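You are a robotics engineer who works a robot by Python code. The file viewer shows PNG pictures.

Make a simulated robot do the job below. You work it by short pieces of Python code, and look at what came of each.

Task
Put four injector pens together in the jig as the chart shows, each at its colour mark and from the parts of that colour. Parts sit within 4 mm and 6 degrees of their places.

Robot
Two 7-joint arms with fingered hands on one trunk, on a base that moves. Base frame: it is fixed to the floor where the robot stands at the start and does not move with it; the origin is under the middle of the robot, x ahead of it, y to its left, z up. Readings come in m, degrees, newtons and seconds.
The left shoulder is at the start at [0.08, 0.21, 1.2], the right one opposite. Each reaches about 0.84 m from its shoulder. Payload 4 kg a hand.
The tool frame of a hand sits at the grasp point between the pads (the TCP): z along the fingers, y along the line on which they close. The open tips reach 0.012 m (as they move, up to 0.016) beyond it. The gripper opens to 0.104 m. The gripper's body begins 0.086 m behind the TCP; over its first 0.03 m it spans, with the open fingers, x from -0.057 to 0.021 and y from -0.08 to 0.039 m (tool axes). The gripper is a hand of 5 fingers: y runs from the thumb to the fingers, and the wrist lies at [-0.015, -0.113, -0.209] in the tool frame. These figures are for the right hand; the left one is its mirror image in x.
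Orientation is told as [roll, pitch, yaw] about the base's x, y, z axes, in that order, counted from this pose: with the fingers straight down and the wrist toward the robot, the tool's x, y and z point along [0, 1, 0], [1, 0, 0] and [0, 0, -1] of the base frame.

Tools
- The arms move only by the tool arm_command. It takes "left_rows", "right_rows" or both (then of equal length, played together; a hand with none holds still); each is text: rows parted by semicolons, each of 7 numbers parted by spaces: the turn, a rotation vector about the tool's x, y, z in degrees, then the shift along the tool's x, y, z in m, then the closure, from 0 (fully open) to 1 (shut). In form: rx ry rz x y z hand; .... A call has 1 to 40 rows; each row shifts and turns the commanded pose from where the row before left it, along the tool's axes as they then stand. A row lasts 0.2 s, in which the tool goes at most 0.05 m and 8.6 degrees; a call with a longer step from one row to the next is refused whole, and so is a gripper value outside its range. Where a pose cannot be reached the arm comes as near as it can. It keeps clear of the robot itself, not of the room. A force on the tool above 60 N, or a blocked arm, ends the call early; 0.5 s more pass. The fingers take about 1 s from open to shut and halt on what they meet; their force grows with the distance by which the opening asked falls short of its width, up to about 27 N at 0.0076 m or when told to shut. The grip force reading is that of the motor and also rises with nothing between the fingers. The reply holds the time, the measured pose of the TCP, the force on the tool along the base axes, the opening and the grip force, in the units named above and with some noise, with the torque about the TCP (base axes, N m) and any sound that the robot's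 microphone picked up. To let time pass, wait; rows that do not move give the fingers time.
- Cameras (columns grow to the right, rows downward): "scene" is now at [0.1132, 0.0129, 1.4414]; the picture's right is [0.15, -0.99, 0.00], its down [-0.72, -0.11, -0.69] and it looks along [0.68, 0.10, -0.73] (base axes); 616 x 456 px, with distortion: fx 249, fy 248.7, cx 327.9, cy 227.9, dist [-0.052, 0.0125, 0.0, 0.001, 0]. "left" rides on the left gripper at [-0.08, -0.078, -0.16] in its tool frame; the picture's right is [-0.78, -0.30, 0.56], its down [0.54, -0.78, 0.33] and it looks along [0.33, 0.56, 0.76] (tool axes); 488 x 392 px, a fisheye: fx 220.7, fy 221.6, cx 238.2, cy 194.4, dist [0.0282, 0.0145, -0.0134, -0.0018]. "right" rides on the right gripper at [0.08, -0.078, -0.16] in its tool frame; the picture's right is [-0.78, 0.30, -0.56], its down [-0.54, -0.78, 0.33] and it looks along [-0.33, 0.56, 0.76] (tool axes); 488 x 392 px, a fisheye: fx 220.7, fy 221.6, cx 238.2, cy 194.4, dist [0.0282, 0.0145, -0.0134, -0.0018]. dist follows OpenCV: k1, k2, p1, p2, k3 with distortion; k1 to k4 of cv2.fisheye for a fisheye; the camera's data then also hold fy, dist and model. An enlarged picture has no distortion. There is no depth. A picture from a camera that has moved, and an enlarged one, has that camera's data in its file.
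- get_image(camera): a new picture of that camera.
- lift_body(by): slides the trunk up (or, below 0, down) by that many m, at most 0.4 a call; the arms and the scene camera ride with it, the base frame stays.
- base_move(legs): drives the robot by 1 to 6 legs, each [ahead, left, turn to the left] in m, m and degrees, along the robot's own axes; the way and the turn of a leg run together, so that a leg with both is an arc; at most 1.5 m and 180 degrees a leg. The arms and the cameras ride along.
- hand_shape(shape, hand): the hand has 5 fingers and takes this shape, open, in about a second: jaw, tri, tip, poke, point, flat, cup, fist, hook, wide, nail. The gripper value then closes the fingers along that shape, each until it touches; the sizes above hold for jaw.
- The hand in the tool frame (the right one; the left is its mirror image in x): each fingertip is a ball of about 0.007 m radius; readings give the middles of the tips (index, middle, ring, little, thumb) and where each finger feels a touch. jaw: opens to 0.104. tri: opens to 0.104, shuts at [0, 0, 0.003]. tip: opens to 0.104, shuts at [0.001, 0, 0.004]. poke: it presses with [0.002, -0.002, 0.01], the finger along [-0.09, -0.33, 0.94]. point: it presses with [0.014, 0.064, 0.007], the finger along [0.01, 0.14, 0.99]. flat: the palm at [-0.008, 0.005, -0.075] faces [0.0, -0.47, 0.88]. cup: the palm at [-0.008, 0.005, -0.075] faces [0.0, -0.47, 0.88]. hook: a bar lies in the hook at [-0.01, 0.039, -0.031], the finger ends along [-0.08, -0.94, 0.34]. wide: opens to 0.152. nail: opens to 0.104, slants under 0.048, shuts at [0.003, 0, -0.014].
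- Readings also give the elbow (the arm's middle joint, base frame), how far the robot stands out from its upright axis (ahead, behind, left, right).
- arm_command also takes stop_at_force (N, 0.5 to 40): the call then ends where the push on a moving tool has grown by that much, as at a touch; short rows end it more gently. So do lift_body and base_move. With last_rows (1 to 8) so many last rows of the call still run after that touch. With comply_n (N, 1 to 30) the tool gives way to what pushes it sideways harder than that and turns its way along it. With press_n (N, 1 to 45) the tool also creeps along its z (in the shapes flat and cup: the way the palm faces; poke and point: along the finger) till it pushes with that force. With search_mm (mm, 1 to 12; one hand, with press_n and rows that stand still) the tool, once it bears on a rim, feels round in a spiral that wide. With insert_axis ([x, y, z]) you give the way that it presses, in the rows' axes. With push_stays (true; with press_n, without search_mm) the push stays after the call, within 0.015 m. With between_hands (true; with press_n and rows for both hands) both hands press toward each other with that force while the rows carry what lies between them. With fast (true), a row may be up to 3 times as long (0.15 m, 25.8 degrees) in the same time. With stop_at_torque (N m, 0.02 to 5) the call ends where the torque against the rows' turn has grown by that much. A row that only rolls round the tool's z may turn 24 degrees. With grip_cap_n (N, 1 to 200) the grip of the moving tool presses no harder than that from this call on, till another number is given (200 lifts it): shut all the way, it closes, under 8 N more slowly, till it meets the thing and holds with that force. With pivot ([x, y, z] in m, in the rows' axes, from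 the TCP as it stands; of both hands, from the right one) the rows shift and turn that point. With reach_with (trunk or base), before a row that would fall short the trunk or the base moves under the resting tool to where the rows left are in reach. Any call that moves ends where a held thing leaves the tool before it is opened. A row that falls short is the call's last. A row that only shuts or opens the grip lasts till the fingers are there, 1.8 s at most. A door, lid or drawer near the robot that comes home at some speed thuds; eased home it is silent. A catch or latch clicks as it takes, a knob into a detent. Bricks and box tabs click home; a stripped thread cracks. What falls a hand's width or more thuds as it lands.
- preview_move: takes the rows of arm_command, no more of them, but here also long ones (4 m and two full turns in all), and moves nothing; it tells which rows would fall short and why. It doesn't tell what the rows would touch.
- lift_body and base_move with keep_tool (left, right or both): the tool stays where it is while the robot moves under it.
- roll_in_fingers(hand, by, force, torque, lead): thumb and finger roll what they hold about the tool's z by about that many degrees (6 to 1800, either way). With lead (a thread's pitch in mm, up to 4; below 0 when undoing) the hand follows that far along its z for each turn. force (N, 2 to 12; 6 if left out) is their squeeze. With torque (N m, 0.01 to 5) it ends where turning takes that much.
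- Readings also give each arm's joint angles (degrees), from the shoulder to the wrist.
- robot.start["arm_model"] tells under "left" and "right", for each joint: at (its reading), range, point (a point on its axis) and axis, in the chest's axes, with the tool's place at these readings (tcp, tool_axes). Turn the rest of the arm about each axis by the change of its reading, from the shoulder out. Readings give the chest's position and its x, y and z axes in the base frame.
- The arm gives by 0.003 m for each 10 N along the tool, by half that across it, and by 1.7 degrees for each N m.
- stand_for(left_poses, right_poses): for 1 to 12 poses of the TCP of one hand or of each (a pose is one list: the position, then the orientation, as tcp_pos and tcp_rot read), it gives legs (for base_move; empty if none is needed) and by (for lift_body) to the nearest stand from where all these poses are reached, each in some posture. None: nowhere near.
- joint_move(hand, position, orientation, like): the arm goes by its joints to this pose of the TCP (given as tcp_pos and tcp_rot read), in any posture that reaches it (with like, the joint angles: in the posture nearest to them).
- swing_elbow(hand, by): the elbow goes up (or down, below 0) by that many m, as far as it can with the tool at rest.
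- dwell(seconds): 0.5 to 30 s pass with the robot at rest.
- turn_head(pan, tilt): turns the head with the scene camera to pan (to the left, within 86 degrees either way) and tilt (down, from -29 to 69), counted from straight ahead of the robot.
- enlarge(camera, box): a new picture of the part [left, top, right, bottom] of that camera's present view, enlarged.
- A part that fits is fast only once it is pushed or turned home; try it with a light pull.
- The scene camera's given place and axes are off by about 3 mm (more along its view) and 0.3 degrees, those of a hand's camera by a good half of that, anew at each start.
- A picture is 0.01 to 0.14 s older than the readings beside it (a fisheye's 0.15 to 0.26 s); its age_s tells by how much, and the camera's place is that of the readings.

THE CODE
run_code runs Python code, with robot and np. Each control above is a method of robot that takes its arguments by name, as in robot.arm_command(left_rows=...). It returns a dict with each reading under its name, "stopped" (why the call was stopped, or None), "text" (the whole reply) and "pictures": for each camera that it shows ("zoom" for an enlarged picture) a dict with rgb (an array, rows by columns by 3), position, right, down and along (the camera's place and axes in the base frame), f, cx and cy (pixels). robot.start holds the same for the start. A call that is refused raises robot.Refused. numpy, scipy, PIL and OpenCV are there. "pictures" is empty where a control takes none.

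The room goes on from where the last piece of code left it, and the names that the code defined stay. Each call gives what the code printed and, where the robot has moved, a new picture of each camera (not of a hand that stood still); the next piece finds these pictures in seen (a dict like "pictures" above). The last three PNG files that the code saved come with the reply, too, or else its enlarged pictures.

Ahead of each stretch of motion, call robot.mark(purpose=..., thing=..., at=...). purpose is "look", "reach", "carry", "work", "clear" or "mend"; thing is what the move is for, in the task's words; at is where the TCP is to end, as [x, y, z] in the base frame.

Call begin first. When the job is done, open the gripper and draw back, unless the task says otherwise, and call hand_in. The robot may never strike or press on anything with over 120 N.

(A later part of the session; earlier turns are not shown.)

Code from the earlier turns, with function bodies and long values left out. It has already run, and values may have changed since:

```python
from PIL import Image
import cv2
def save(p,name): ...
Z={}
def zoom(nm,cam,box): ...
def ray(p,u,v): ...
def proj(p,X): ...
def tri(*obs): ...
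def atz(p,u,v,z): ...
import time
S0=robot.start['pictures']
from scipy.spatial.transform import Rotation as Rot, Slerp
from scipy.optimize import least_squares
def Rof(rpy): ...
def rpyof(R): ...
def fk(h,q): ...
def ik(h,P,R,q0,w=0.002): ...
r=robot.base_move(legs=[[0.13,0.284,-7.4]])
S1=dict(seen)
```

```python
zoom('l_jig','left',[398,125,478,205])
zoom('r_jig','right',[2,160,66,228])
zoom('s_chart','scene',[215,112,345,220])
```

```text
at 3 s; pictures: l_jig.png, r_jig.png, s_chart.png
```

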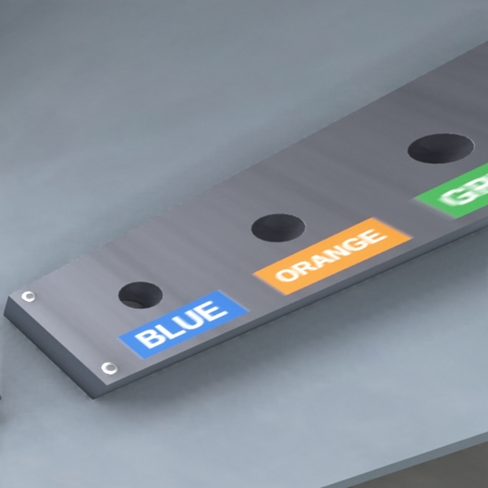

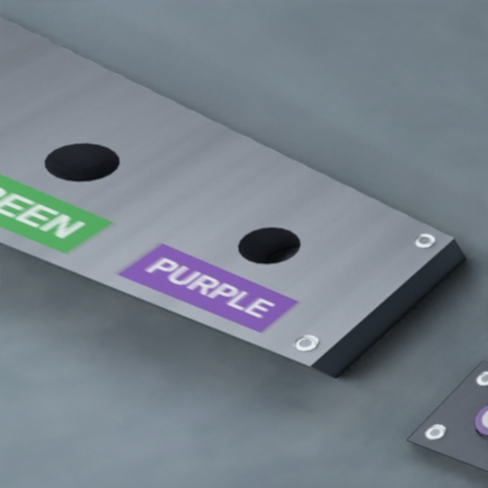

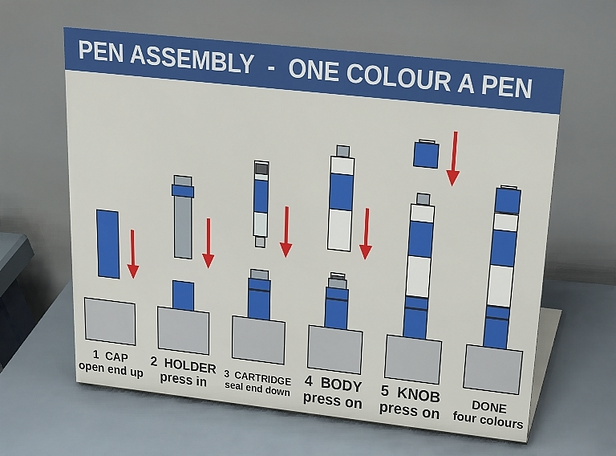

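```python
OBS=[]  # (picture, camera, epoch, point, u, v)
def add(pic,cam,ep,d):
    for k,(u,v) in d.items(): OBS.append((pic,cam,ep,k,u,v))
add('jig','scene',0,dict(jB=(136,166),jO=(244.5,189),jG=(356.5,212.5),jP=(472.5,237),js1=(97,117),js2=(47,189),js3=(558,211),js4=(528.5,294.5)))
add('l1','left',0,dict(jB=(63.5,319.5),jO=(143,280),jG=(233,235.5),jP=(336.5,184),js1=(9,313),js2=(30.5,370),js3=(376,121),js4=(439,179.5),rs2=(469,71.5)))
add('ltray','scene',0,dict(cO=(129,216),cP=(210.5,233),cB=(294.5,250),cG=(380.5,268),hG=(194,131),hB=(273,147),hP=(353.5,162.5),hO=(436,178),ls3=(510,224),ls4=(412.5,352),ls2=(97,284),js1=(558.5,301.5),js2=(495.5,391)))
add('l2','left',0,dict(cO=(57.5,355),cP=(140.5,312),cB=(230,266),cG=(324.5,215.5),hO=(281.5,89),ls3=(359.5,75),ls4=(417.5,264)))
add('rtray','scene',0,dict(bG=(224,57),bB=(298,71),bO=(374,85),bP=(451.5,99.5),tP=(205.5,134),tO=(282,148),tG=(361,163),tB=(441.5,179),rs1=(191,93.5),rs2=(162,197.5),rs4=(456.5,257.5),rs3=(463.5,144.5),kP=(172,288),kG=(251.5,305),kB=(331.5,323.5),kO=(415,341.5),ks1=(143,274.5),ks2=(132.5,315),ks3=(446.5,341),ks4=(444,385),js3=(68.5,174.5),js4=(42,249.5)))
add('r1','right',0,dict(bG=(224,124),bB=(295.5,182),bO=(363,237),bP=(426,288),tP=(130,173),tO=(209.5,233),tG=(284.5,289.5),tB=(354,342.5),rs2=(84.5,213.5),rs4=(357,410.5),rs3=(462,333.5),kG=(72,352),kB=(155.5,407),kO=(233,459),ks3=(289.5,469.5)))
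add('s_lt','scene',1,dict(cO=(111.5,206),cP=(219.5,219),cB=(329.5,232.5),cG=(441.5,246.5),hG=(161.5,85),hB=(265.5,97),hP=(371,109.5),hO=(478.5,122),ls3=(546,155.5),ls4=(485.5,338.5),ls2=(70,284.5)))
add('s_jig','scene',1,dict(jB=(123.5,192),jO=(245,207.5),jG=(369.5,223.5),jP=(496.5,240),js1=(63.5,138),js2=(39,230.5),js3=(570,200),js4=(577.5,301)))
add('l_lt','left',1,dict(cO=(91,312),cP=(167,274),cB=(250,233),cG=(341,187),hG=(41,223),hB=(110.5,184),hP=(184.5,141),hO=(265.5,95),ls3=(283,80),ls4=(405.5,215.5),ls2=(92,365),ls1=(23.5,230),js1=(470.5,83)))
add('s_rt','scene',1,dict(bG=(176,35.5),bB=(262,45.5),tP=(186,130),tO=(275.5,140.5),rs1=(111,64.5),rs2=(130,199),kP=(184,314),kG=(278,326.5),kB=(372,339),ks1=(134.5,296),ks2=(142,349),js3=(27.5,186),js4=(35,286.5)))
add('r_rt','right',1,dict(bG=(202,80),bB=(287,129),bO=(365.5,173.5),bP=(437,215.5),tP=(122,176.5),tO=(215.5,224),tG=(301.5,268),tB=(381,309),rs2=(57,211.5),rs4=(375.5,365.5),rs3=(452,229.5),kG=(92.5,394.5),kB=(187.5,433.5),kO=(275,469),ks3=(321,455)))
add('r_kn','right',1,dict(kP=(145.5,161.5),kG=(236.5,199.5),kB=(319,233),kO=(395,264),ks1=(135,123),ks2=(85.5,176),ks3=(435,251.5),ks4=(406.5,302),rs2=(206,39.5)))
add('l_jig','left',1,dict(jB=(140.5,295.5),jO=(278,228),jG=(440.5,148.5),js1=(28,296.5),js2=(109.5,368)))
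add('r_jig','right',1,dict(jG=(82,162),jP=(269,245),js3=(425,241),js4=(307,343),ks2=(435.5,432)))
CAL={c:np.zeros(6) for c in ['scene','left','right']}
def corr(p,c):
    c=CAL[c] if isinstance(c,str) else c
    A=np.stack([p['right'],p['down'],p['along']],1)
    U,_,Vt=np.linalg.svd(A);A=U@Vt
    A2=A@Rot.from_rotvec(c[3:]).as_matrix()
    q=dict(p);q['position']=p['position']+A@c[:3];q['right'],q['down'],q['along']=A2.T
    return q
def bundle(verbose=True,sig=1.0):
    global PT,EP
    names=sorted({o[3] for o in OBS});names=[n for n in names if sum(o[3]==n for o in OBS)>1]
    obs=[o for o in OBS if o[3] in names]
    eps=sorted({(o[1],o[2]) for o in obs},key=str)
    X0=np.array([tri(*[(o[0],o[4],o[5]) for o in obs if o[3]==n])[0] for n in names])
    cams=['scene','left','right']
    pics=sorted({(o[0],o[1],o[2]) for o in obs},key=str)
    PO={pc:([names.index(o[3]) for o in obs if (o[0],o[1],o[2])==pc],np.array([o[4:6] for o in obs if (o[0],o[1],o[2])==pc],float)) for pc in pics}
    groups=[[n for n in names if n[0]==g and n[1] in 'BOGP' and len(n)==2] for g in 'jchbtk']+[[n for n in names if n.startswith(g)] for g in ['js','ls','rs','ks']]
    def f(x,split=False):
        C=x[:18].reshape(3,6);E=x[18:18+6*len(eps)].reshape(-1,6);X=x[18+6*len(eps):].reshape(-1,3)
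        res=[]
        for pc in pics:
            p=corr(Z[pc[0]],C[cams.index(pc[1])]+E[eps.index((pc[1],pc[2]))]);ii,uv=PO[pc]
            res.append(((proj(p,X[ii])-uv)/sig).ravel())
        if split: return dict(zip(pics,res))
        s=np.array([[.003,.003,.004]+[np.radians(.3)]*3]+[[.0017,.0017,.0022]+[np.radians(.17)]*3]*2)
        res.append((C/s).ravel());res.append((E/np.array([.0003]*3+[np.radians(.04)]*3)).ravel())
        for g in groups:
            z=X[[names.index(n) for n in g],2];res.append((z-z.mean())/0.0002)
        return np.concatenate(res)
    s=least_squares(f,np.r_[np.zeros(18+6*len(eps)),X0.ravel()],loss='soft_l1',x_scale=0.001)
    x=s.x
    for i,c in enumerate(cams): CAL[c]=x[6*i:6*i+6]
    EP=dict(zip(eps,x[18:18+6*len(eps)].reshape(-1,6)))
    PT=dict(zip(names,x[18+6*len(eps):].reshape(-1,3)))
    cov=np.linalg.inv(s.jac.T@s.jac);sd=np.sqrt(np.diag(cov))[18+6*len(eps):].reshape(-1,3)
    if verbose:
        for c in cams: print(c,CAL[c][:3]*1000,np.degrees(CAL[c][3:]))
        for e in eps: print(e,(EP[e][:3]*1000).round(2),np.degrees(EP[e][3:]).round(3))
        print({k[0]:round(float(np.sqrt((v**2).mean())),2) for k,v in f(x,True).items()})
        for n,d in zip(names,sd): print(n,PT[n],(d*1000).round(1))
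bundle()
```

```text
scene [-2.8345 -0.2455 -6.7964] [-0.2803 -0.1612  0.2203]
left [-1.1402 -1.0311  1.142 ] [-0.1551 -0.0988 -0.3593]
right [0.0896 1.4052 1.401 ] [ 0.0092  0.0942 -0.1378]
('left', 0) [-0.11  0.2   0.06] [-0.043 -0.017 -0.004]
('left', 1) [ 0.07 -0.25 -0.04] [ 0.028  0.011 -0.004]
('right', 0) [-0.   -0.12 -0.03] [ 0.027 -0.002 -0.002]
('right', 1) [0.01 0.17 0.05] [-0.026  0.006 -0.004]
('scene', 0) [ 0.17  0.06 -0.03] [-0.015  0.043 -0.012]
('scene', 1) [-0.2  -0.06  0.01] [ 0.01  -0.052  0.016]
{'jig': 0.24, 'l1': 0.29, 'l2': 0.38, 'l_jig': 0.26, 'l_lt': 0.62, 'ltray': 0.45, 'r1': 0.46, 'r_jig': 0.26, 'r_kn': 0.21, 'r_rt': 0.43, 'rtray': 0.33, 's_jig': 0.19, 's_lt': 0.4, 's_rt': 0.33}
bB [ 0.7242 -0.0724  0.8961] [1.8 1.5 2. ]
bG [ 0.7304 -0.0243  0.8962] [1.8 1.5 2. ]
bO [ 0.7185 -0.1206  0.8961] [1.9 1.5 2.1]
bP [ 0.7121 -0.1685  0.8961] [1.9 1.5 2.1]
cB [0.6842 0.4927 0.874 ] [2.  1.8 2. ]
cG [0.6783 0.4447 0.874 ] [1.9 1.8 2. ]
cO [0.6965 0.5886 0.8741] [2. 2. 2.]
cP [0.6904 0.5407 0.8741] [2.  1.9 2. ]
hB [0.7501 0.5329 0.8838] [2.  1.9 2. ]
hG [0.7565 0.5808 0.8838] [2.1 2.  2. ]
hO [0.7382 0.4373 0.8838] [1.9 1.8 2. ]
hP [0.744  0.4852 0.8838] [2.  1.8 2. ]
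jB [0.6523 0.3235 0.8521] [1.9 1.7 1.9]
jG [0.6344 0.1836 0.8521] [1.9 1.6 1.9]
jO [0.6433 0.2535 0.8521] [1.9 1.6 1.9]
jP [0.6254 0.1138 0.8521] [1.9 1.6 1.9]
js1 [0.6902 0.3615 0.852 ] [1.9 1.7 1.9]
js2 [0.626  0.3696 0.852 ] [1.9 1.7 1.9]
js3 [0.6525 0.0676 0.852 ] [1.9 1.5 1.9]
js4 [0.5884 0.0759 0.852 ] [1.9 1.6 1.9]
kB [ 0.5677 -0.1011  0.8401] [1.9 1.5 2. ]
kG [ 0.5737 -0.0533  0.8402] [1.9 1.5 2. ]
kO [ 0.5614 -0.1492  0.8401] [1.9 1.5 2. ]
kP [ 0.58   -0.0052  0.8402] [1.9 1.6 2. ]
ks1 [0.5984 0.0127 0.8263] [1.9 1.6 2. ]
ks2 [0.5664 0.0167 0.8263] [1.9 1.6 2. ]
ks3 [ 0.5748 -0.1715  0.8263] [1.9 1.6 2. ]
ks4 [ 0.5427 -0.1674  0.8263] [1.9 1.6 2. ]
ls2 [0.6793 0.6117 0.8402] [2.1 2.1 2. ]
ls3 [0.7558 0.415  0.8402] [2.  1.8 2. ]
ls4 [0.6558 0.4276 0.8402] [2.  1.8 2. ]
rs1 [ 0.753  -0.0072  0.8403] [2.  1.6 2. ]
rs2 [0.6526 0.0057 0.8402] [1.9 1.5 2. ]
rs3 [ 0.7294 -0.1915  0.8403] [2.  1.5 2. ]
rs4 [ 0.629  -0.1784  0.8403] [1.9 1.5 2. ]
tB [ 0.6517 -0.1608  0.8849] [1.9 1.5 2. ]
tG [ 0.658  -0.1127  0.885 ] [1.8 1.5 2. ]
tO [ 0.6639 -0.0647  0.885 ] [1.8 1.5 2. ]
tP [ 0.6698 -0.0169  0.8849] [1.8 1.5 2. ]
at 3 s; pictures: none, as the robot has not moved
```

```python
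DIST=[('jB','jP',0.21),('cO','cG',0.144),('js1','js3',0.294),('js2','js4',0.294),('rs1','rs3',0.184),('rs2','rs4',0.184),('ls2','ls4',0.184),('ks1','ks3',0.184)]
def bundle(verbose=True,sig=0.6):
    global PT,EP
    names=sorted({o[3] for o in OBS});names=[n for n in names if sum(o[3]==n for o in OBS)>1]
    obs=[o for o in OBS if o[3] in names]
    eps=sorted({(o[1],o[2]) for o in obs},key=str)
    X0=np.array([tri(*[(o[0],o[4],o[5]) for o in obs if o[3]==n])[0] for n in names])
    cams=['scene','left','right']
    pics=sorted({(o[0],o[1],o[2]) for o in obs},key=str)
    PO={pc:([names.index(o[3]) for o in obs if (o[0],o[1],o[2])==pc],np.array([o[4:6] for o in obs if (o[0],o[1],o[2])==pc],float)) for pc in pics}
    groups=[[n for n in names if n[0]==g and n[1] in 'BOGP' and len(n)==2] for g in 'jchbtk']+[[n for n in names if n.startswith(g)] for g in ['js','ls','rs','ks']]
    def f(x,split=False):
        C=x[:18].reshape(3,6);E=x[18:18+6*len(eps)].reshape(-1,6);X=x[18+6*len(eps):].reshape(-1,3)
        res=[]
        for pc in pics:
            p=corr(Z[pc[0]],C[cams.index(pc[1])]+E[eps.index((pc[1],pc[2]))]);ii,uv=PO[pc]
            res.append(((proj(p,X[ii])-uv)/(sig*max(1,p['f']/1000 if pc[1]!='scene' else 1))).ravel())
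        if split: return dict(zip(pics,res))
        s=np.array([[.003,.003,.005]+[np.radians(.3)]*3]+[[.0017,.0017,.003]+[np.radians(.2)]*3]*2)
        res.append((C/s).ravel());res.append((E/np.array([.0003]*3+[np.radians(.04)]*3)).ravel())
        for g in groups:
            z=X[[names.index(n) for n in g],2];res.append((z-z.mean())/0.0002)
        res.append(np.array([(np.linalg.norm(X[names.index(a)]-X[names.index(b)])-d)/0.0002 for a,b,d in DIST]))
        return np.concatenate(res)
    s=least_squares(f,np.r_[np.zeros(18+6*len(eps)),X0.ravel()],loss='soft_l1',x_scale=0.001)
    x=s.x
    for i,c in enumerate(cams): CAL[c]=x[6*i:6*i+6]
    EP=dict(zip(eps,x[18:18+6*len(eps)].reshape(-1,6)))
    PT=dict(zip(names,x[18+6*len(eps):].reshape(-1,3)))
    cov=np.linalg.inv(s.jac.T@s.jac);sd=np.sqrt(np.diag(cov))[18+6*len(eps):].reshape(-1,3)
    if verbose:
        for c in cams: print(c,CAL[c][:3]*1000,np.degrees(CAL[c][3:]))
        for e in eps: print(e,(EP[e][:3]*1000).round(2),np.degrees(EP[e][3:]).round(3))
        print({k[0]:round(float(np.sqrt((v**2).mean())),2) for k,v in f(x,True).items()})
        for n,d in zip(names,sd):
            if verbose>1 or len(n)==2 or n[2]=='2': print(n,PT[n],(d*1000).round(1))
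        print([round(float(np.linalg.norm(PT[a]-PT[b])),4) for a,b,d in DIST])
bundle()
c=[tri((corr(Z['chart'],'scene'),*a),(corr(Z['s_chart'],'scene'),*b))[0] for a,b in [((95,29),(64,27)),((518,83),(564,69)),((479,439),(526.5,442)),((96,360),(76,381))]]
print(np.array(c));W=np.linalg.norm(c[0]-c[1]);H=np.linalg.norm(c[1]-c[2]);print(W,H)
zoom('s_ch2','scene',[222,135,290,200]);zoom('s_ch3','scene',[272,135,340,205])
k=3500
gx,gy=np.meshgrid(np.arange(int(W*k))/k/W,np.arange(int(H*k*0.15),int(H*k*0.9))/k/H)
Xs=c[0]+gx[...,None]*(c[1]-c[0])+gy[...,None]*(c[3]-c[0])
out=np.zeros(gx.shape+(3,),np.uint8)
for n in ['s_chart','s_ch2','s_ch3']:
    uv=proj(corr(Z[n],'scene'),Xs.reshape(-1,3)).reshape(gx.shape+(2,)).astype(np.float32)
    im=cv2.remap(np.asarray(Z[n]['rgb']),uv[...,0],uv[...,1],cv2.INTER_CUBIC)
    m=(uv[...,0]>2)&(uv[...,0]<613)&(uv[...,1]>2)&(uv[...,1]<453);out[m]=im[m]
Image.fromarray(out).save('chartrect.png')
```

```text
scene [-1.1997 -2.9126 -2.4692] [-0.2937 -0.0951  0.2184]
left [ 0.6017 -5.5416  2.0652] [-0.1629 -0.0333 -0.3379]
right [-0.0236 -0.264   2.934 ] [ 0.0676  0.1305 -0.1505]
('left', 0) [-0.42  0.23  0.14] [-0.05  -0.059 -0.009]
('left', 1) [ 0.53 -0.37 -0.11] [0.035 0.053 0.001]
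('right', 0) [-0.16 -0.4  -0.05] [ 0.103 -0.015 -0.002]
('right', 1) [0.16 0.37 0.08] [-0.07   0.021 -0.003]
('scene', 0) [ 0.06 -0.01  0.16] [ 0.006  0.01  -0.012]
('scene', 1) [-0.08 -0.01 -0.18] [-0.01  -0.012  0.016]
{'jig': 0.42, 'l1': 0.49, 'l2': 0.58, 'l_jig': 0.45, 'l_lt': 1.02, 'ltray': 0.68, 'r1': 0.68, 'r_jig': 0.36, 'r_kn': 0.33, 'r_rt': 0.78, 'rtray': 0.55, 's_jig': 0.38, 's_lt': 0.66, 's_rt': 0.5}
bB [ 0.7249 -0.0729  0.8991] [2.2 1.5 2.2]
bG [ 0.7311 -0.0251  0.8991] [2.2 1.5 2.2]
bO [ 0.7192 -0.1207  0.899 ] [2.2 1.5 2.2]
bP [ 0.713  -0.1684  0.899 ] [2.2 1.5 2.2]
cB [0.6859 0.4882 0.8765] [2.5 1.5 2.1]
cG [0.6799 0.4405 0.8765] [2.5 1.5 2.1]
cO [0.6981 0.5833 0.8765] [2.6 1.5 2.1]
cP [0.6919 0.5358 0.8765] [2.6 1.5 2.1]
hB [0.7511 0.528  0.8863] [2.6 1.5 2.2]
hG [0.7575 0.5755 0.8863] [2.7 1.5 2.2]
hO [0.7393 0.4331 0.8862] [2.5 1.5 2.1]
hP [0.7452 0.4807 0.8862] [2.5 1.5 2.1]
jB [0.6539 0.3201 0.8549] [2.4 1.5 2.1]
jG [0.6361 0.1811 0.8549] [2.3 1.5 2. ]
jO [0.645  0.2506 0.8549] [2.4 1.5 2.1]
jP [0.6272 0.1119 0.8549] [2.3 1.5 2.1]
js2 [0.6279 0.366  0.8547] [2.4 1.5 2.1]
kB [ 0.5698 -0.1014  0.843 ] [2.2 1.4 2.1]
kG [ 0.5758 -0.054   0.8432] [2.2 1.5 2.1]
kO [ 0.5636 -0.1492  0.843 ] [2.2 1.5 2.1]
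kP [ 0.582  -0.0062  0.8431] [2.2 1.5 2.1]
ks2 [0.5685 0.0155 0.8293] [2.2 1.5 2.1]
ls2 [0.6809 0.6061 0.8429] [2.7 1.5 2.1]
rs2 [0.654  0.0046 0.8433] [2.2 1.5 2.1]
tB [ 0.6531 -0.1606  0.8877] [2.1 1.4 2.1]
tG [ 0.6593 -0.1129  0.8877] [2.1 1.4 2.1]
tO [ 0.6651 -0.0653  0.8878] [2.2 1.4 2.1]
tP [ 0.6711 -0.0178  0.8877] [2.2 1.5 2.1]
[0.21, 0.144, 0.2941, 0.294, 0.1841, 0.1841, 0.184, 0.1841]
[[1.1094 0.6682 1.0848]
 [1.0426 0.2556 1.0839]
 [0.894  0.2806 0.8232]
 [0.9682 0.6975 0.8203]]
0.4180210131531806 0.30108133513808516
at 3 s; pictures: s_ch2.png, s_ch3.png, chartrect.png
```

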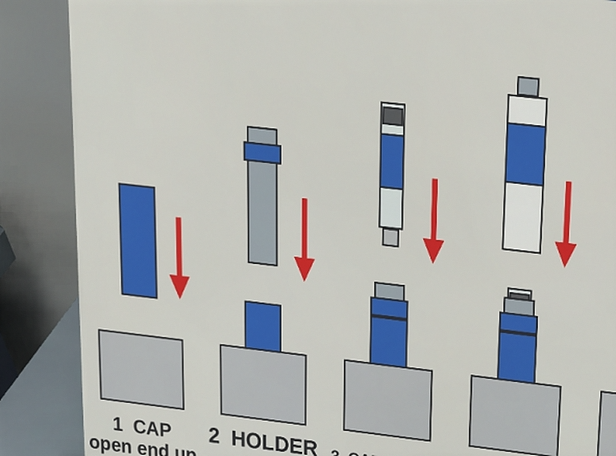

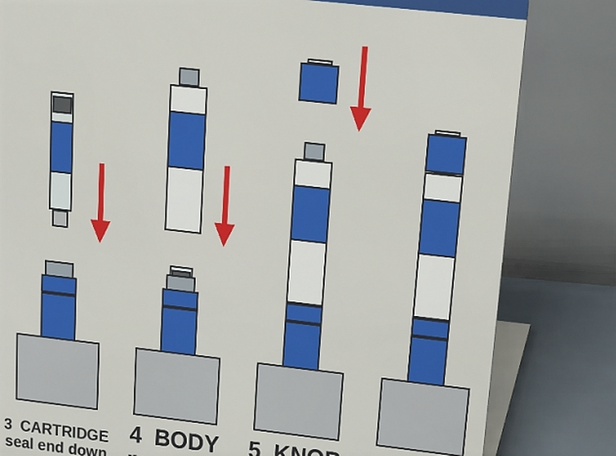

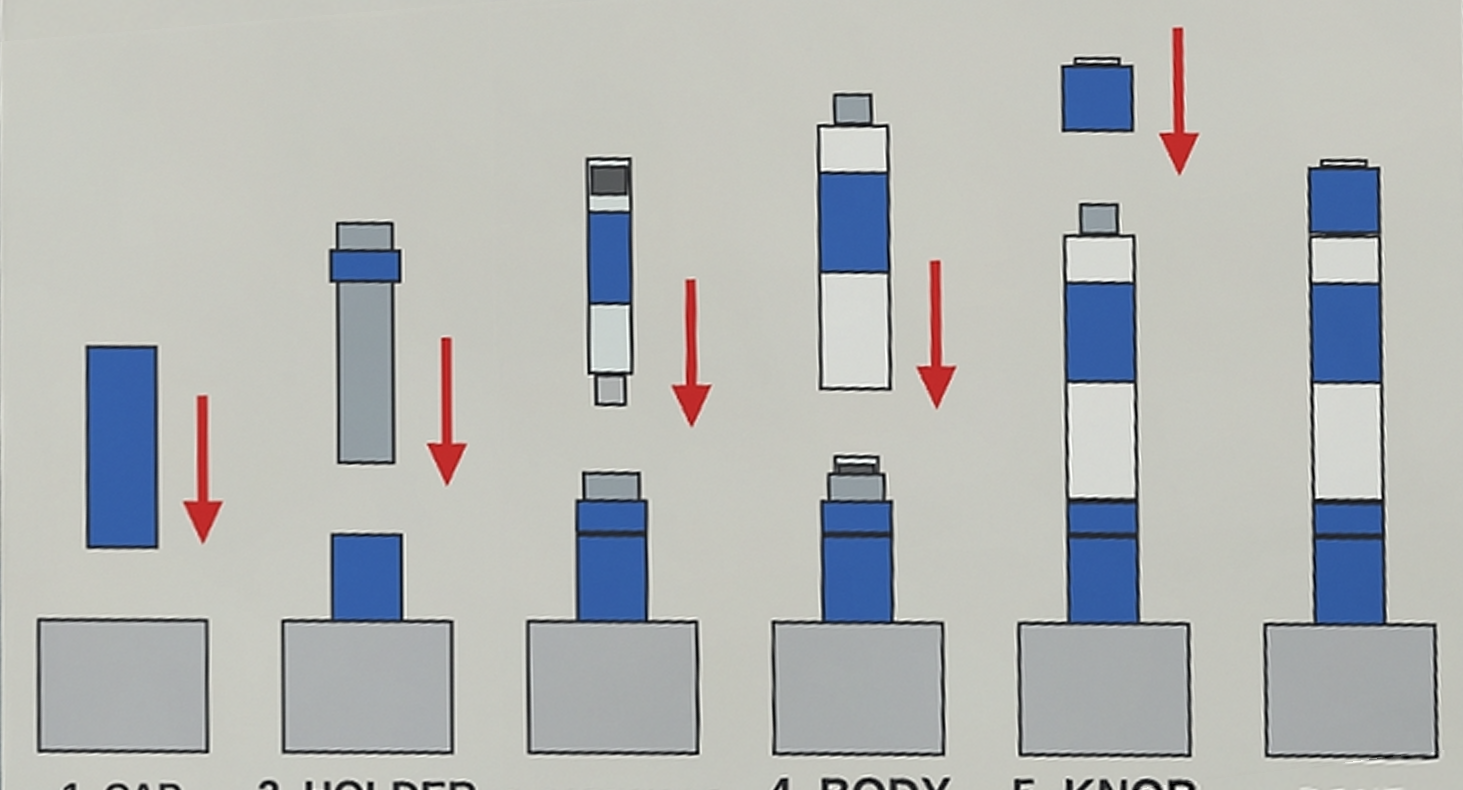

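```python
robot.mark(purpose='reach',thing='orange cap',at=[0.698,0.583,0.90])
r=robot.hand_shape(shape='tri',hand='left');print(r['text']);ST=r
```

```text
clock: 3.5
left_tcp_pos: [0.6677, 0.5971, 1.1127]
left_tcp_rot: [-0.1, 0.2, -7.3]
left_contact_force: [0.4, 0.1, -0.4]
left_moment: [0.0, -0.04, -0.02]
left_width: 0.1023
left_gripper_force: 0.1
left_shape: tri
left_fingertips: [[-0.0078, 0.0574, 0.0036], [0.0092, 0.0585, 0.0043], [0.0249, -0.0072, -0.0516], [0.0362, -0.0089, -0.0553], [-0.0003, -0.059, 0.0022]]
left_joint angles: [52.1, 64.0, -22.8, 98.9, 46.4, -115.5, 1.9]
left_elbow: [0.4314, 0.6641, 1.0525]
right_tcp_pos: [0.6153, -0.1773, 1.1569]
right_tcp_rot: [-0.1, 0.1, -7.2]
right_contact_force: [-0.4, -0.2, -0.6]
right_moment: [0.02, 0.0, 0.02]
right_width: 0.1037
right_gripper_force: 0.1
right_shape: jaw
right_fingertips: [[0.0057, 0.0573, 0.003], [-0.0109, 0.0585, 0.0041], [-0.0279, 0.0592, 0.0004], [-0.0435, 0.0566, -0.0189], [0.0008, -0.0591, 0.0015]]
right_joint angles: [-13.1, 105.5, 71.5, 85.1, -68.4, -97.6, -68.3]
right_elbow: [0.4862, 0.1086, 1.2721]
trunk travel left (down, up): [-0.575, 0.265]
robot x, y, heading: [0.1475, 0.2788, -7.4]
stands out: [0.597, 0.27, 0.488, 0.454]
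chest position: [0.149, 0.2764, 1.2007]
chest axes: [[0.992, -0.1259, -0.0027], [0.1259, 0.992, -0.0005], [0.0028, 0.0002, 1.0]]
head pan, tilt: [8.7, 46.6]
at 3 s; pictures: scene
```

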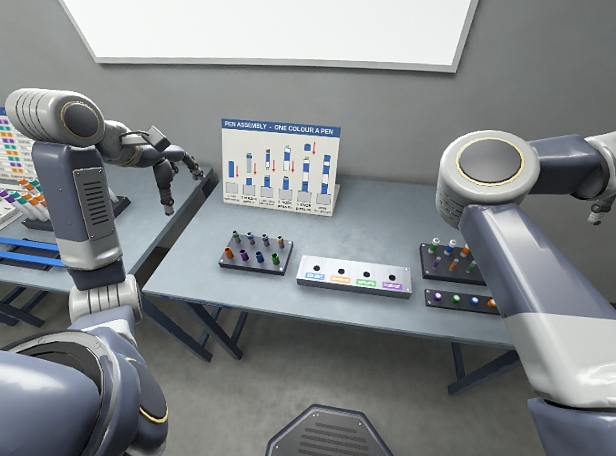

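```python
for i in range(5):
    p=robot.get_image(camera='left')['pictures']['left']
    print(p['position'],p['right'],p['along'])
print(S1['left']['position'],S1['left']['along'])
p=robot.get_image(camera='scene')['pictures']['scene'];print(p['position'],p['along'])
for h,st,pp in [('left',robot.start,S0['left']),('left',ST,S1['left']),('right',robot.start,S0['right']),('right',ST,S1['right'])]:
    R=Rof(st[h+'_tcp_rot']);print(h,R.T@(pp['position']-st[h+'_tcp_pos']),R.T@pp['right'],R.T@pp['down'],R.T@pp['along'])
print(robot.preview_move(left_rows='0 0 0 0 0 0.05 0.5')['text'])
```

```text
[0.5796 0.5281 1.2735] [-0.3928 -0.7334 -0.5549] [ 0.5919  0.2602 -0.7628]
[0.5796 0.5281 1.2735] [-0.3928 -0.7334 -0.5549] [ 0.5919  0.2602 -0.7628]
[0.5796 0.5281 1.2735] [-0.3928 -0.7334 -0.5549] [ 0.5919  0.2602 -0.7628]
[0.5796 0.5281 1.2735] [-0.3928 -0.7334 -0.5549] [ 0.5919  0.2602 -0.7628]
[0.5796 0.5281 1.2735] [-0.3928 -0.7334 -0.5549] [ 0.5919  0.2602 -0.7628]
[0.5804 0.5298 1.2738] [ 0.5904  0.2605 -0.7639]
[0.2598 0.2752 1.4415] [ 0.6852  0.0171 -0.7281]
left [-0.0782 -0.0788 -0.159 ] [-0.7758 -0.2967  0.5569] [ 0.5356 -0.7762  0.3327] [0.3335 0.5564 0.761 ]
left [-0.0781 -0.0786 -0.1607] [-0.7755 -0.2967  0.5573] [ 0.5353 -0.777   0.3313] [0.3347 0.5552 0.7614]
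right [ 0.0807 -0.0758 -0.1612] [-0.7755  0.2956 -0.5578] [-0.5351 -0.7767  0.3322] [-0.3351  0.556   0.7605]
right [ 0.0807 -0.0769 -0.1611] [-0.7765  0.2977 -0.5555] [-0.5354 -0.7767  0.332 ] [-0.3326  0.5551  0.7624]
every row is in reach
left fingertips at the last pose, as now bent (base frame): [[0.723, 0.582, 1.06], [0.726, 0.598, 1.059], [0.663, 0.623, 1.116], [0.662, 0.634, 1.12], [0.608, 0.604, 1.062]]
at 3 s; pictures: scene
```

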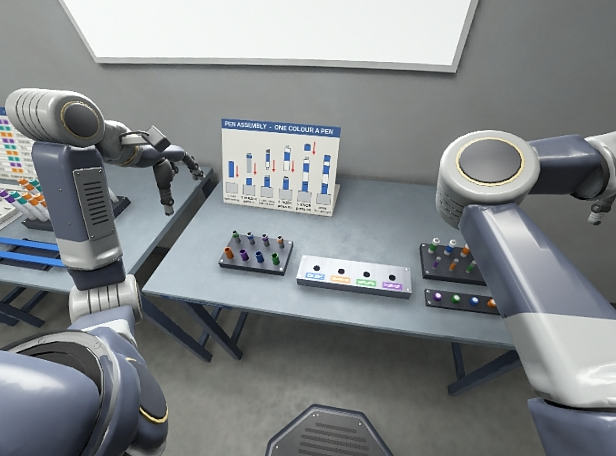

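```python
boxes={'s_lt':('scene',[212,220,300,285]),'s_jig':('scene',[292,235,416,315]),'l_lt':('left',[283,155,403,275]),'s_rt':('scene',[412,232,512,322]),'r_rt':('right',[75,160,185,270]),'r_kn':('right',[55,215,155,305]),'l_jig':('left',[398,125,478,205]),'r_jig':('right',[2,160,66,228])}
def zq(nm,cam,box):
    Z[nm]=robot.enlarge(camera=cam,box=[int(round(b)) for b in box])['pictures']['zoom'];Z[nm]['cam']=cam;return Z[nm]
g=lambda p:cv2.cvtColor(np.asarray(p['rgb']),cv2.COLOR_RGB2GRAY)
new=[]
for n,(cam,box) in boxes.items():
    p=zq(n+'2',cam,box)
    oo=[o for o in OBS if o[0]==n];uv=np.array([o[4:6] for o in oo],np.float32)
    uv2,st,_=cv2.calcOpticalFlowPyrLK(g(Z[n]),g(p),uv[:,None],None,winSize=(25,25),maxLevel=2)
    uv2=uv2[:,0]
    pred=np.array([proj(corr(p,cam),PT[o[3]])-proj(corr(Z[n],cam),PT[o[3]]) for o in oo if o[3] in PT])
    print(n,(uv2-uv).mean(0),(uv2-uv).std(0),'pred',pred.mean(0),p['position']-Z[n]['position'])
    new+=[(n+'2',cam,2,o[3],float(a),float(b)) for o,(a,b) in zip(oo,uv2)]
OBS_old=OBS;OBS=[o for o in OBS if o[2]!=1]+new
bundle()
Image.fromarray(Z['l_lt2']['rgb']).save('tmp.png')
```

```text
s_lt [-0.5596  0.2538] [0.1225 0.118 ] pred [-1.5636  0.0226] [-0.0011 -0.0014  0.0002]
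s_jig [-0.6719 -0.1458] [0.1006 0.1406] pred [-1.7717 -0.576 ] [-0.0011 -0.0014  0.0002]
l_lt [ 2.9361 -0.3897] [0.8331 0.3192] pred [-2.9479  2.5104] [-0.0008 -0.0017 -0.0003]
s_rt [-0.762  -0.3145] [0.0687 0.0749] pred [-2.1784 -0.8922] [-0.0011 -0.0014  0.0002]
r_rt [1.7964 3.0871] [0.1936 0.1838] pred [-2.4928 -3.3255] [-0.0016 -0.0011  0.0002]
r_kn [1.3989 2.7655] [0.109  0.1307] pred [-2.3457 -3.0796] [-0.0016 -0.0011  0.0002]
l_jig [ 3.7234 -0.3137] [0.5204 0.3027] pred [-3.023  2.892] [-0.0008 -0.0017 -0.0003]
r_jig [1.4902 2.7062] [0.0682 0.2798] pred [-3.2023 -3.6361] [-0.0016 -0.0011  0.0002]
scene [-1.5758 -0.7869 -6.5493] [-0.3401 -0.1193  0.2711]
left [-0.3949 -0.8924 -0.8775] [-0.0697  0.0445 -0.2876]
right [-1.7236  1.2283  0.7298] [ 0.0187 -0.0273 -0.1584]
('left', 0) [-0.03  0.06 -0.13] [-0.02   0.003 -0.019]
('left', 2) [ 0.01 -0.09  0.11] [ 0.016 -0.002  0.011]
('right', 0) [ 0.11  0.11 -0.05] [ 0.002  0.01  -0.034]
('right', 2) [-0.16 -0.08  0.06] [-0.001 -0.011  0.024]
('scene', 0) [0.05 0.02 0.07] [ 0.001  0.003 -0.003]
('scene', 2) [-0.07 -0.03 -0.08] [-0.006 -0.005  0.006]
{'jig': 0.4, 'l1': 0.55, 'l2': 0.56, 'l_jig2': 0.57, 'l_lt2': 1.14, 'ltray': 0.69, 'r1': 0.68, 'r_jig2': 0.47, 'r_kn2': 0.33, 'r_rt2': 0.79, 'rtray': 0.57, 's_jig2': 0.37, 's_lt2': 0.63, 's_rt2': 0.41}
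bB [ 0.7193 -0.0729  0.9003] [1.7 1.4 2. ]
bG [ 0.7255 -0.0252  0.9004] [1.7 1.4 2. ]
bO [ 0.7135 -0.1206  0.9003] [1.7 1.4 2. ]
bP [ 0.7072 -0.1681  0.9002] [1.7 1.4 2. ]
cB [0.6808 0.488  0.8782] [1.9 1.4 2. ]
cG [0.6747 0.4404 0.8782] [1.8 1.4 2. ]
cO [0.6931 0.5832 0.8782] [1.9 1.4 2. ]
cP [0.6869 0.5357 0.8782] [1.9 1.5 2. ]
hB [0.7462 0.5279 0.8878] [1.9 1.5 2. ]
hG [0.7527 0.5755 0.8878] [2.  1.5 2. ]
hO [0.7342 0.433  0.8878] [1.8 1.4 2. ]
hP [0.7402 0.4805 0.8878] [1.9 1.4 2. ]
jB [0.6487 0.3201 0.8564] [1.8 1.4 1.9]
jG [0.631  0.1814 0.8562] [1.8 1.5 1.9]
jO [0.6398 0.2506 0.8564] [1.8 1.5 1.9]
jP [0.6219 0.1119 0.8563] [1.7 1.5 1.9]
js2 [0.6227 0.3659 0.8563] [1.8 1.5 1.9]
kB [ 0.5643 -0.1012  0.8445] [1.7 1.5 2. ]
kG [ 0.5704 -0.0539  0.8447] [1.7 1.5 2. ]
kO [ 0.5581 -0.1489  0.8445] [1.7 1.5 2. ]
kP [ 0.5766 -0.0061  0.8446] [1.7 1.5 2. ]
ks2 [0.5631 0.0156 0.8308] [1.7 1.5 2. ]
ls2 [0.6759 0.6061 0.8446] [2.  1.5 2. ]
rs2 [0.6485 0.0046 0.8448] [1.7 1.5 2. ]
tB [ 0.6474 -0.1604  0.8891] [1.7 1.4 2. ]
tG [ 0.6537 -0.1128  0.8891] [1.7 1.4 2. ]
tO [ 0.6596 -0.0652  0.8891] [1.7 1.4 2. ]
tP [ 0.6656 -0.0179  0.8891] [1.7 1.4 2. ]
[0.2099, 0.144, 0.294, 0.2939, 0.184, 0.184, 0.184, 0.184]
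at 3 s; pictures: tmp.png
```

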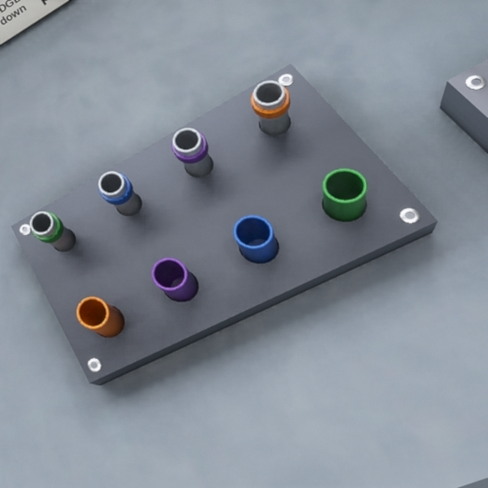

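```python
YAW=-7.3
MOUNT={'left':np.array([-0.08,-0.078,-0.16]),'right':np.array([0.08,-0.078,-0.16])}
A=np.array([[-0.7756,-0.2967,0.5571],[0.5354,-0.7766,0.3320],[0.3340,0.5558,0.7613]]).T
U,_,Vt=np.linalg.svd(A);MR={'left':U@Vt}
MR['right']=np.diag([-1,1,1])@MR['left']@np.diag([-1,1,1])
def toolpose_from(p,h):
    A=np.stack([p['right'],p['down'],p['along']],1);U,_,Vt=np.linalg.svd(A);R=U@Vt@MR[h].T
    return p['position']-R@MOUNT[h],R
def tool(h):
    return toolpose_from(robot.get_image(camera=h)['pictures'][h],h)
GR={'left':0.0,'right':0.0}
CMD={}
def sync(h): CMD[h]=tool(h)
def plan(P0,R0_,g0,wps,acc=0.5):
    """wps: dicts p, rpy, g, v (m/s on the way to it), b (blend radius). -> samples each 0.2 s"""
    pts=[np.array(P0,float)]+[np.array(w['p'],float) for w in wps]
    Rs=[R0_];gs=[g0]
    for w in wps:
        Rs.append(Rof(w['rpy']) if 'rpy' in w else w.get('R',Rs[-1]));gs.append(w.get('g',gs[-1]))
    n=len(wps);L=[max(np.linalg.norm(pts[i+1]-pts[i]),1e-6) for i in range(n)]
    bl=[0]+[min(wps[i].get('b',0.02),L[i]*(0.5 if i>0 else 0.9),L[i+1]*(0.5 if i<n-2 else 0.9)) for i in range(n-1)]+[0]
    D=[];Uu=[]
    for i in range(n):
        d=(pts[i+1]-pts[i])/L[i]
        for t in np.linspace(bl[i],L[i]-bl[i+1],40): D.append(pts[i]+d*t);Uu.append(i+t/L[i])
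        if i<n-1 and bl[i+1]>0:
            b=bl[i+1];a=pts[i+1]-d*b;c=pts[i+1]+(pts[i+2]-pts[i+1])/L[i+1]*b
            for t in np.linspace(0,1,30)[1:-1]:
                D.append((1-t)**2*a+2*t*(1-t)*pts[i+1]+t*t*c);Uu.append((i+1-b/L[i])*(1-t)+t*(i+1+b/L[i+1]))
    D=np.array(D);Uu=np.array(Uu);ds=np.maximum(np.linalg.norm(np.diff(D,axis=0),axis=1),1e-9)
    seg=np.minimum(Uu.astype(int),n-1)
    ang=[np.degrees(Rot.from_matrix(Rs[i].T@Rs[i+1]).magnitude()) for i in range(n)]
    v=np.array([min(wps[s].get('v',0.22),L[s]/max(ang[s]/36,1e-6)) for s in seg]);v[0]=v[-1]=0.004
    for i in range(1,len(v)): v[i]=min(v[i],np.sqrt(v[i-1]**2+2*acc*ds[i-1]))
    for i in range(len(v)-2,-1,-1): v[i]=min(v[i],np.sqrt(v[i+1]**2+2*acc*ds[i]))
    T=np.r_[0,np.cumsum(ds/((v[1:]+v[:-1])/2))];N=max(1,int(np.ceil(T[-1]/0.2)))
    out=[];sl=Slerp(np.arange(n+1),Rot.from_matrix(np.array(Rs)))
    for t in np.linspace(0,T[-1],N+1)[1:]:
        u=min(np.interp(t,T,Uu),n)
        out.append((np.array([np.interp(t,T,D[:,k]) for k in range(3)]),sl(u).as_matrix(),float(np.interp(u,np.arange(n+1),gs))))
    return out
def torows(P,R,samples):
    rows=[]
    for p,Rn,g_ in samples:
        rv=np.degrees(Rot.from_matrix(R.T@Rn).as_rotvec());d=R.T@(p-P)
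        rows.append('%.3f %.3f %.3f %.5f %.5f %.5f %.3f'%(*rv,*d,g_));P,R=p,Rn
    return rows
LOG=[]
def brief(r,h):
    keys=['tcp_pos','tcp_rot','contact_force','moment','width','gripper_force']
    print('t',r['clock'],'stopped:',r['stopped'],*[f"{k}={np.round(r[h+'_'+k],4).tolist()}" for k in keys])
    known=('clock','left_tcp','right_tcp','left_contact_force','right_contact_force','left_moment','right_moment','left_width','right_width','left_gripper','right_gripper','left_shape','right_shape','left_fingertips','right_fingertips','left_joint','right_joint','left_elbow','right_elbow','trunk travel','robot x','stands out','chest','head pan')
    for l in r['text'].split('\n'):
        if not l.startswith(known): print('   ',l)
def go(h,wps,preview=False,pre=[],post=[],quiet=False,**kw):
    global ST
    P,R=CMD[h];s=plan(P,R,GR[h],wps)
    rows=pre+torows(P,R,s)+post
    if preview:
        print(len(rows),robot.preview_move(**{h+'_rows':';'.join(rows)})['text']);return
    r=robot.arm_command(**{h+'_rows':';'.join(rows)},**kw);ST=r;LOG.append(r['text'])
    CMD[h]=(s[-1][0],s[-1][1]);GR[h]=float(rows[-1].split()[-1])
    if not quiet: brief(r,h)
    if r['stopped']: sync(h)
    return r
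def where(h):
    P,R=tool(h);print(h,'tool',P,rpyof(R).round(2),'minus cmd mm',((P-CMD[h][0])*1000).round(2),'reading minus tool',((np.array(ST[h+'_tcp_pos'])-P)*1000).round(1));return P,R
sync('left');sync('right')
for h in CMD: print(CMD[h][0],rpyof(CMD[h][1]))
c=PT['cO']
wp=[dict(p=[c[0],c[1],0.96],rpy=[0,0,YAW],g=0.56,b=0.04),dict(p=[c[0],c[1],0.905],g=0.56,v=0.12)]
go('left',wp,preview=True)
robot.mark(purpose='reach',thing='orange cap',at=[c[0],c[1],0.873])
go('left',wp);time.sleep(0.4);where('left');print(ST['left_fingertips'],ST['left_joint angles'],ST['chest position'])
```

```text
[0.6667 0.5974 1.1132] [-0.1224  0.0913 -7.2128]
[ 0.6148 -0.1778  1.1582] [-0.0961  0.1125 -7.2172]
9 every row is in reach
left fingertips at the last pose, as now bent (base frame): [[0.749, 0.568, 0.902], [0.752, 0.584, 0.901], [0.689, 0.609, 0.957], [0.688, 0.62, 0.962], [0.634, 0.591, 0.904]]
t 6.3 stopped: None tcp_pos=[0.6921, 0.5817, 0.908] tcp_rot=[-0.1, 0.2, -7.3] contact_force=[0.4, 0.6, -0.2] moment=[-0.01, 0.0, -0.01] width=0.045 gripper_force=0.1
    left joints allow a turn about the tool's z of: [170.0, -80.0]
left tool [0.6916 0.582  0.9067] [-0.09  0.15 -7.26] minus cmd mm [-1.48 -1.16  1.68] reading minus tool [ 0.5 -0.3  1.3]
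[[-0.0087, 0.03, 0.0037], [0.0091, 0.0297, 0.0038], [0.0245, -0.0071, -0.055], [0.0357, -0.0075, -0.0616], [0.0007, -0.0313, 0.0026]] [63.2, 35.6, -45.4, 97.8, 33.7, -84.4, -6.8] [0.1489, 0.2763, 1.2007]
at 6 s; pictures: scene, left
```

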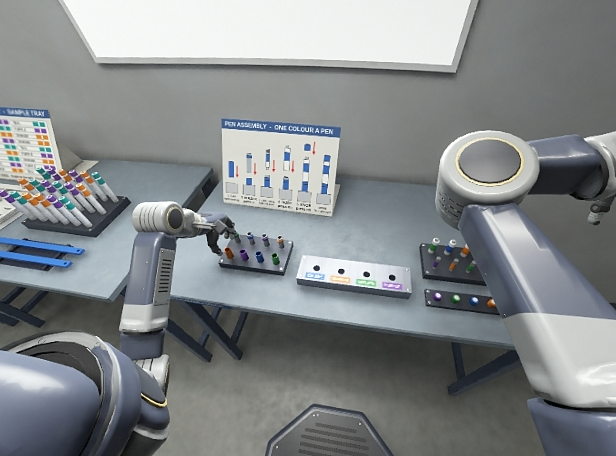

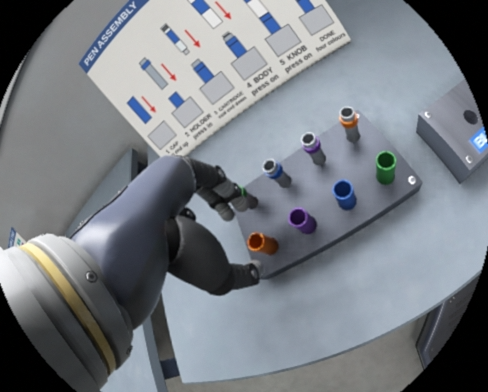

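```python
from PIL import ImageDraw
def circ(c,r,ax=(0,0,1),n=72):
    ax=np.array(ax,float);ax/=np.linalg.norm(ax);u=np.cross(ax,[0,1,0]);u/=np.linalg.norm(u);v=np.cross(ax,u)
    t=np.linspace(0,2*np.pi,n,endpoint=False)
    return np.array(c)+r*(np.cos(t)[:,None]*u+np.sin(t)[:,None]*v)
def overlay(p,cam,items,name,sc=2):
    q=corr(p,cam);im=Image.fromarray(np.asarray(p['rgb'])).resize((p['rgb'].shape[1]*sc,p['rgb'].shape[0]*sc),Image.BICUBIC);d=ImageDraw.Draw(im)
    for X,col in items:
        for u,v in np.atleast_2d(proj(q,X)):
            u=(u+0.5)*sc-0.5;v=(v+0.5)*sc-0.5;d.ellipse([u-1,v-1,u+1,v+1],fill=col)
    if name: im.save(name)
    return im
def ball(p,c,r=0.007): return circ(c,r,np.array(c)-p['position'],36)
def tips(h,st=None,TP=None):
    P,R=TP or tool(h);return P+np.array((st or ST)[h+'_fingertips'])@R.T
p=zq('a1','left',[205,170,325,290])
T=tips('left')
overlay(p,'left',[(circ(PT[k],0.009,n=36),'yellow') for k in ['cO','cP']]+[(ball(p,T[i]),'red') for i in (0,1,4)],'o1.png')
zq('a2','left',[255,95,425,265]);save(Z['a2'],'a2.png')
zq('a3','left',[410,85,488,185]);save(Z['a3'],'a3.png')
```

```text
at 6 s; pictures: o1.png, a2.png, a3.png
```

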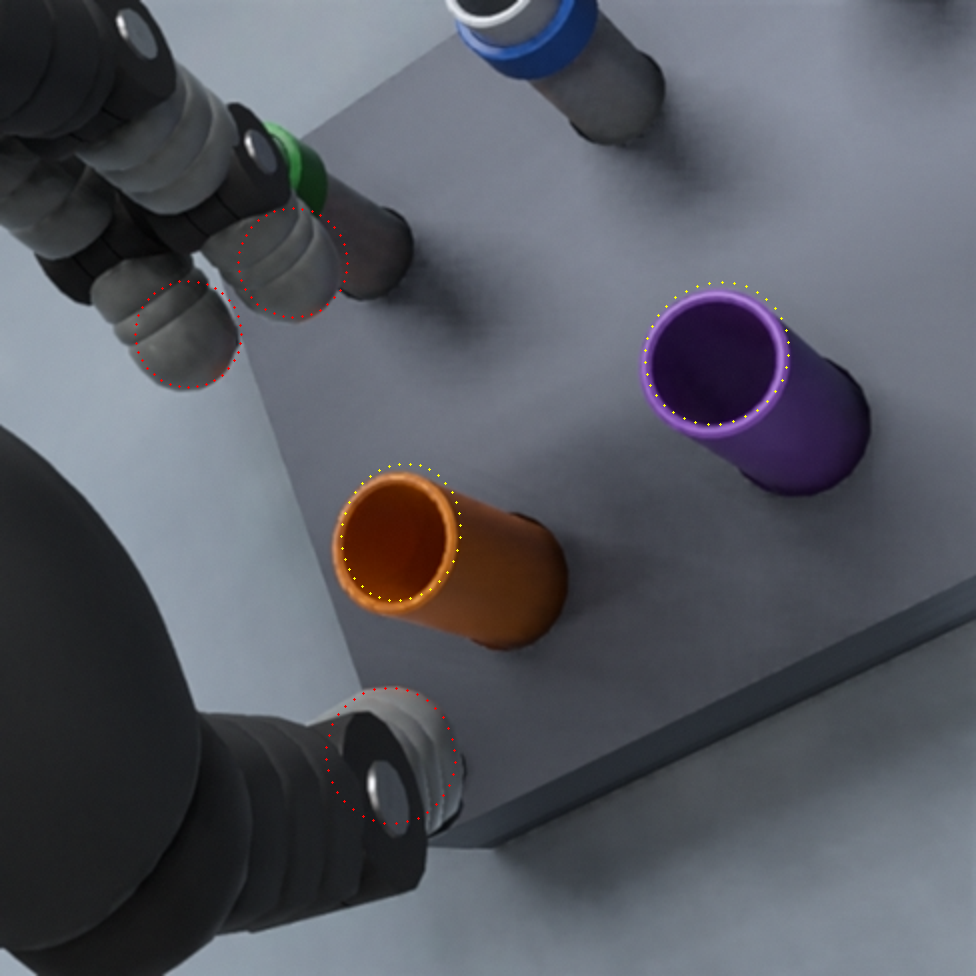

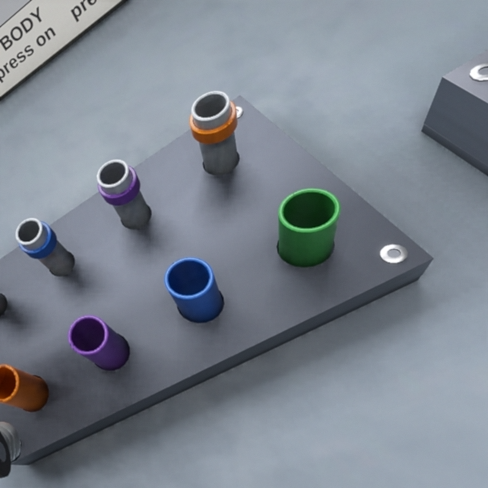

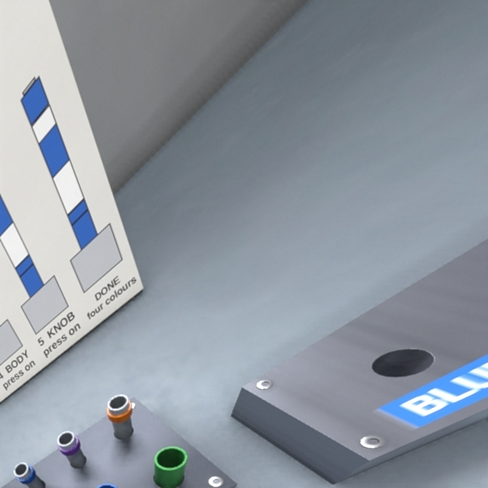

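```python
add('a1','left',3,dict(cO=(197.5,271.7),cP=(357.3,181.5)))
add('a2','left',3,dict(cB=(189.5,276),cG=(309,208.5),cP=(89,334),hB=(31,231),hP=(113,173.5),hO=(211.5,106),ls4=(393.5,253.5)))
add('a3','left',3,dict(jB=(403,362),js1=(264.5,384.5),js2=(371.5,442),ls4=(216,481.5)))
bundle()
p=Z['a1']
overlay(p,'left',[(circ(PT[k],0.0092,n=36),'yellow') for k in ['cO','cP']]+[(circ(PT[k]-[0,0,0.034],0.0102,n=36),'cyan') for k in ['cO','cP']]+[(ball(p,T[i]),'red') for i in (0,1,4)],'o1.png')
```

```text
scene [-1.6018 -1.1767 -6.5881] [-0.3868 -0.1633  0.257 ]
left [-0.2178 -1.1922 -0.6877] [-0.1714  0.0218 -0.2609]
right [-2.1402  0.9956  0.5887] [ 0.0233 -0.0454 -0.1824]
('left', 0) [-0.18  0.08 -0.45] [-0.022 -0.006 -0.036]
('left', 2) [-0.07  0.05 -0.05] [0.003 0.012 0.014]
('left', 3) [ 0.29 -0.18  1.81] [ 0.012 -0.004  0.007]
('right', 0) [ 0.12  0.09 -0.03] [ 0.003  0.013 -0.029]
('right', 2) [-0.18 -0.06  0.04] [-0.002 -0.015  0.02 ]
('scene', 0) [ 0.06 -0.01  0.08] [ 0.008  0.004 -0.001]
('scene', 2) [-0.07 -0.   -0.09] [-0.012 -0.006  0.005]
{'a1': 1.11, 'a2': 0.69, 'a3': 0.36, 'jig': 0.37, 'l1': 0.57, 'l2': 0.59, 'l_jig2': 0.62, 'l_lt2': 1.11, 'ltray': 0.66, 'r1': 0.68, 'r_jig2': 0.5, 'r_kn2': 0.34, 'r_rt2': 0.79, 'rtray': 0.56, 's_jig2': 0.37, 's_lt2': 0.79, 's_rt2': 0.43}
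bB [ 0.7192 -0.0723  0.9002] [1.6 1.5 2. ]
bG [ 0.7254 -0.0245  0.9002] [1.6 1.5 2. ]
bO [ 0.7134 -0.12    0.9001] [1.7 1.5 2. ]
bP [ 0.7071 -0.1675  0.9001] [1.7 1.5 2. ]
cB [0.6802 0.4884 0.8784] [1.8 1.5 2. ]
cG [0.6743 0.4409 0.8783] [1.8 1.5 2. ]
cO [0.6924 0.5838 0.8783] [1.9 1.5 2. ]
cP [0.6863 0.5363 0.8783] [1.9 1.5 2. ]
hB [0.7453 0.5282 0.888 ] [1.9 1.5 2. ]
hG [0.752  0.5759 0.888 ] [1.9 1.5 2. ]
hO [0.7334 0.4335 0.888 ] [1.8 1.5 2. ]
hP [0.7395 0.4811 0.888 ] [1.8 1.5 2. ]
jB [0.6482 0.3206 0.8565] [1.7 1.5 1.9]
jG [0.6307 0.182  0.8561] [1.7 1.5 1.9]
jO [0.6394 0.2512 0.8564] [1.7 1.5 1.9]
jP [0.6216 0.1125 0.8563] [1.7 1.5 1.9]
js2 [0.6222 0.3665 0.8564] [1.8 1.5 1.9]
kB [ 0.5642 -0.1006  0.8445] [1.7 1.5 2. ]
kG [ 0.5702 -0.0533  0.8446] [1.7 1.5 2. ]
kO [ 0.558  -0.1483  0.8445] [1.7 1.5 2. ]
kP [ 0.5764 -0.0056  0.8446] [1.7 1.5 2. ]
ks2 [0.5629 0.0162 0.8308] [1.7 1.5 2. ]
ls2 [0.6753 0.6066 0.8447] [1.9 1.5 2. ]
rs2 [0.6483 0.0053 0.8446] [1.7 1.5 2. ]
tB [ 0.6473 -0.1598  0.889 ] [1.6 1.5 2. ]
tG [ 0.6536 -0.1122  0.889 ] [1.6 1.5 2. ]
tO [ 0.6595 -0.0646  0.8891] [1.6 1.5 2. ]
tP [ 0.6655 -0.0173  0.889 ] [1.6 1.5 2. ]
[0.2099, 0.144, 0.294, 0.2939, 0.184, 0.184, 0.184, 0.184]
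at 6 s; pictures: o1.png
```

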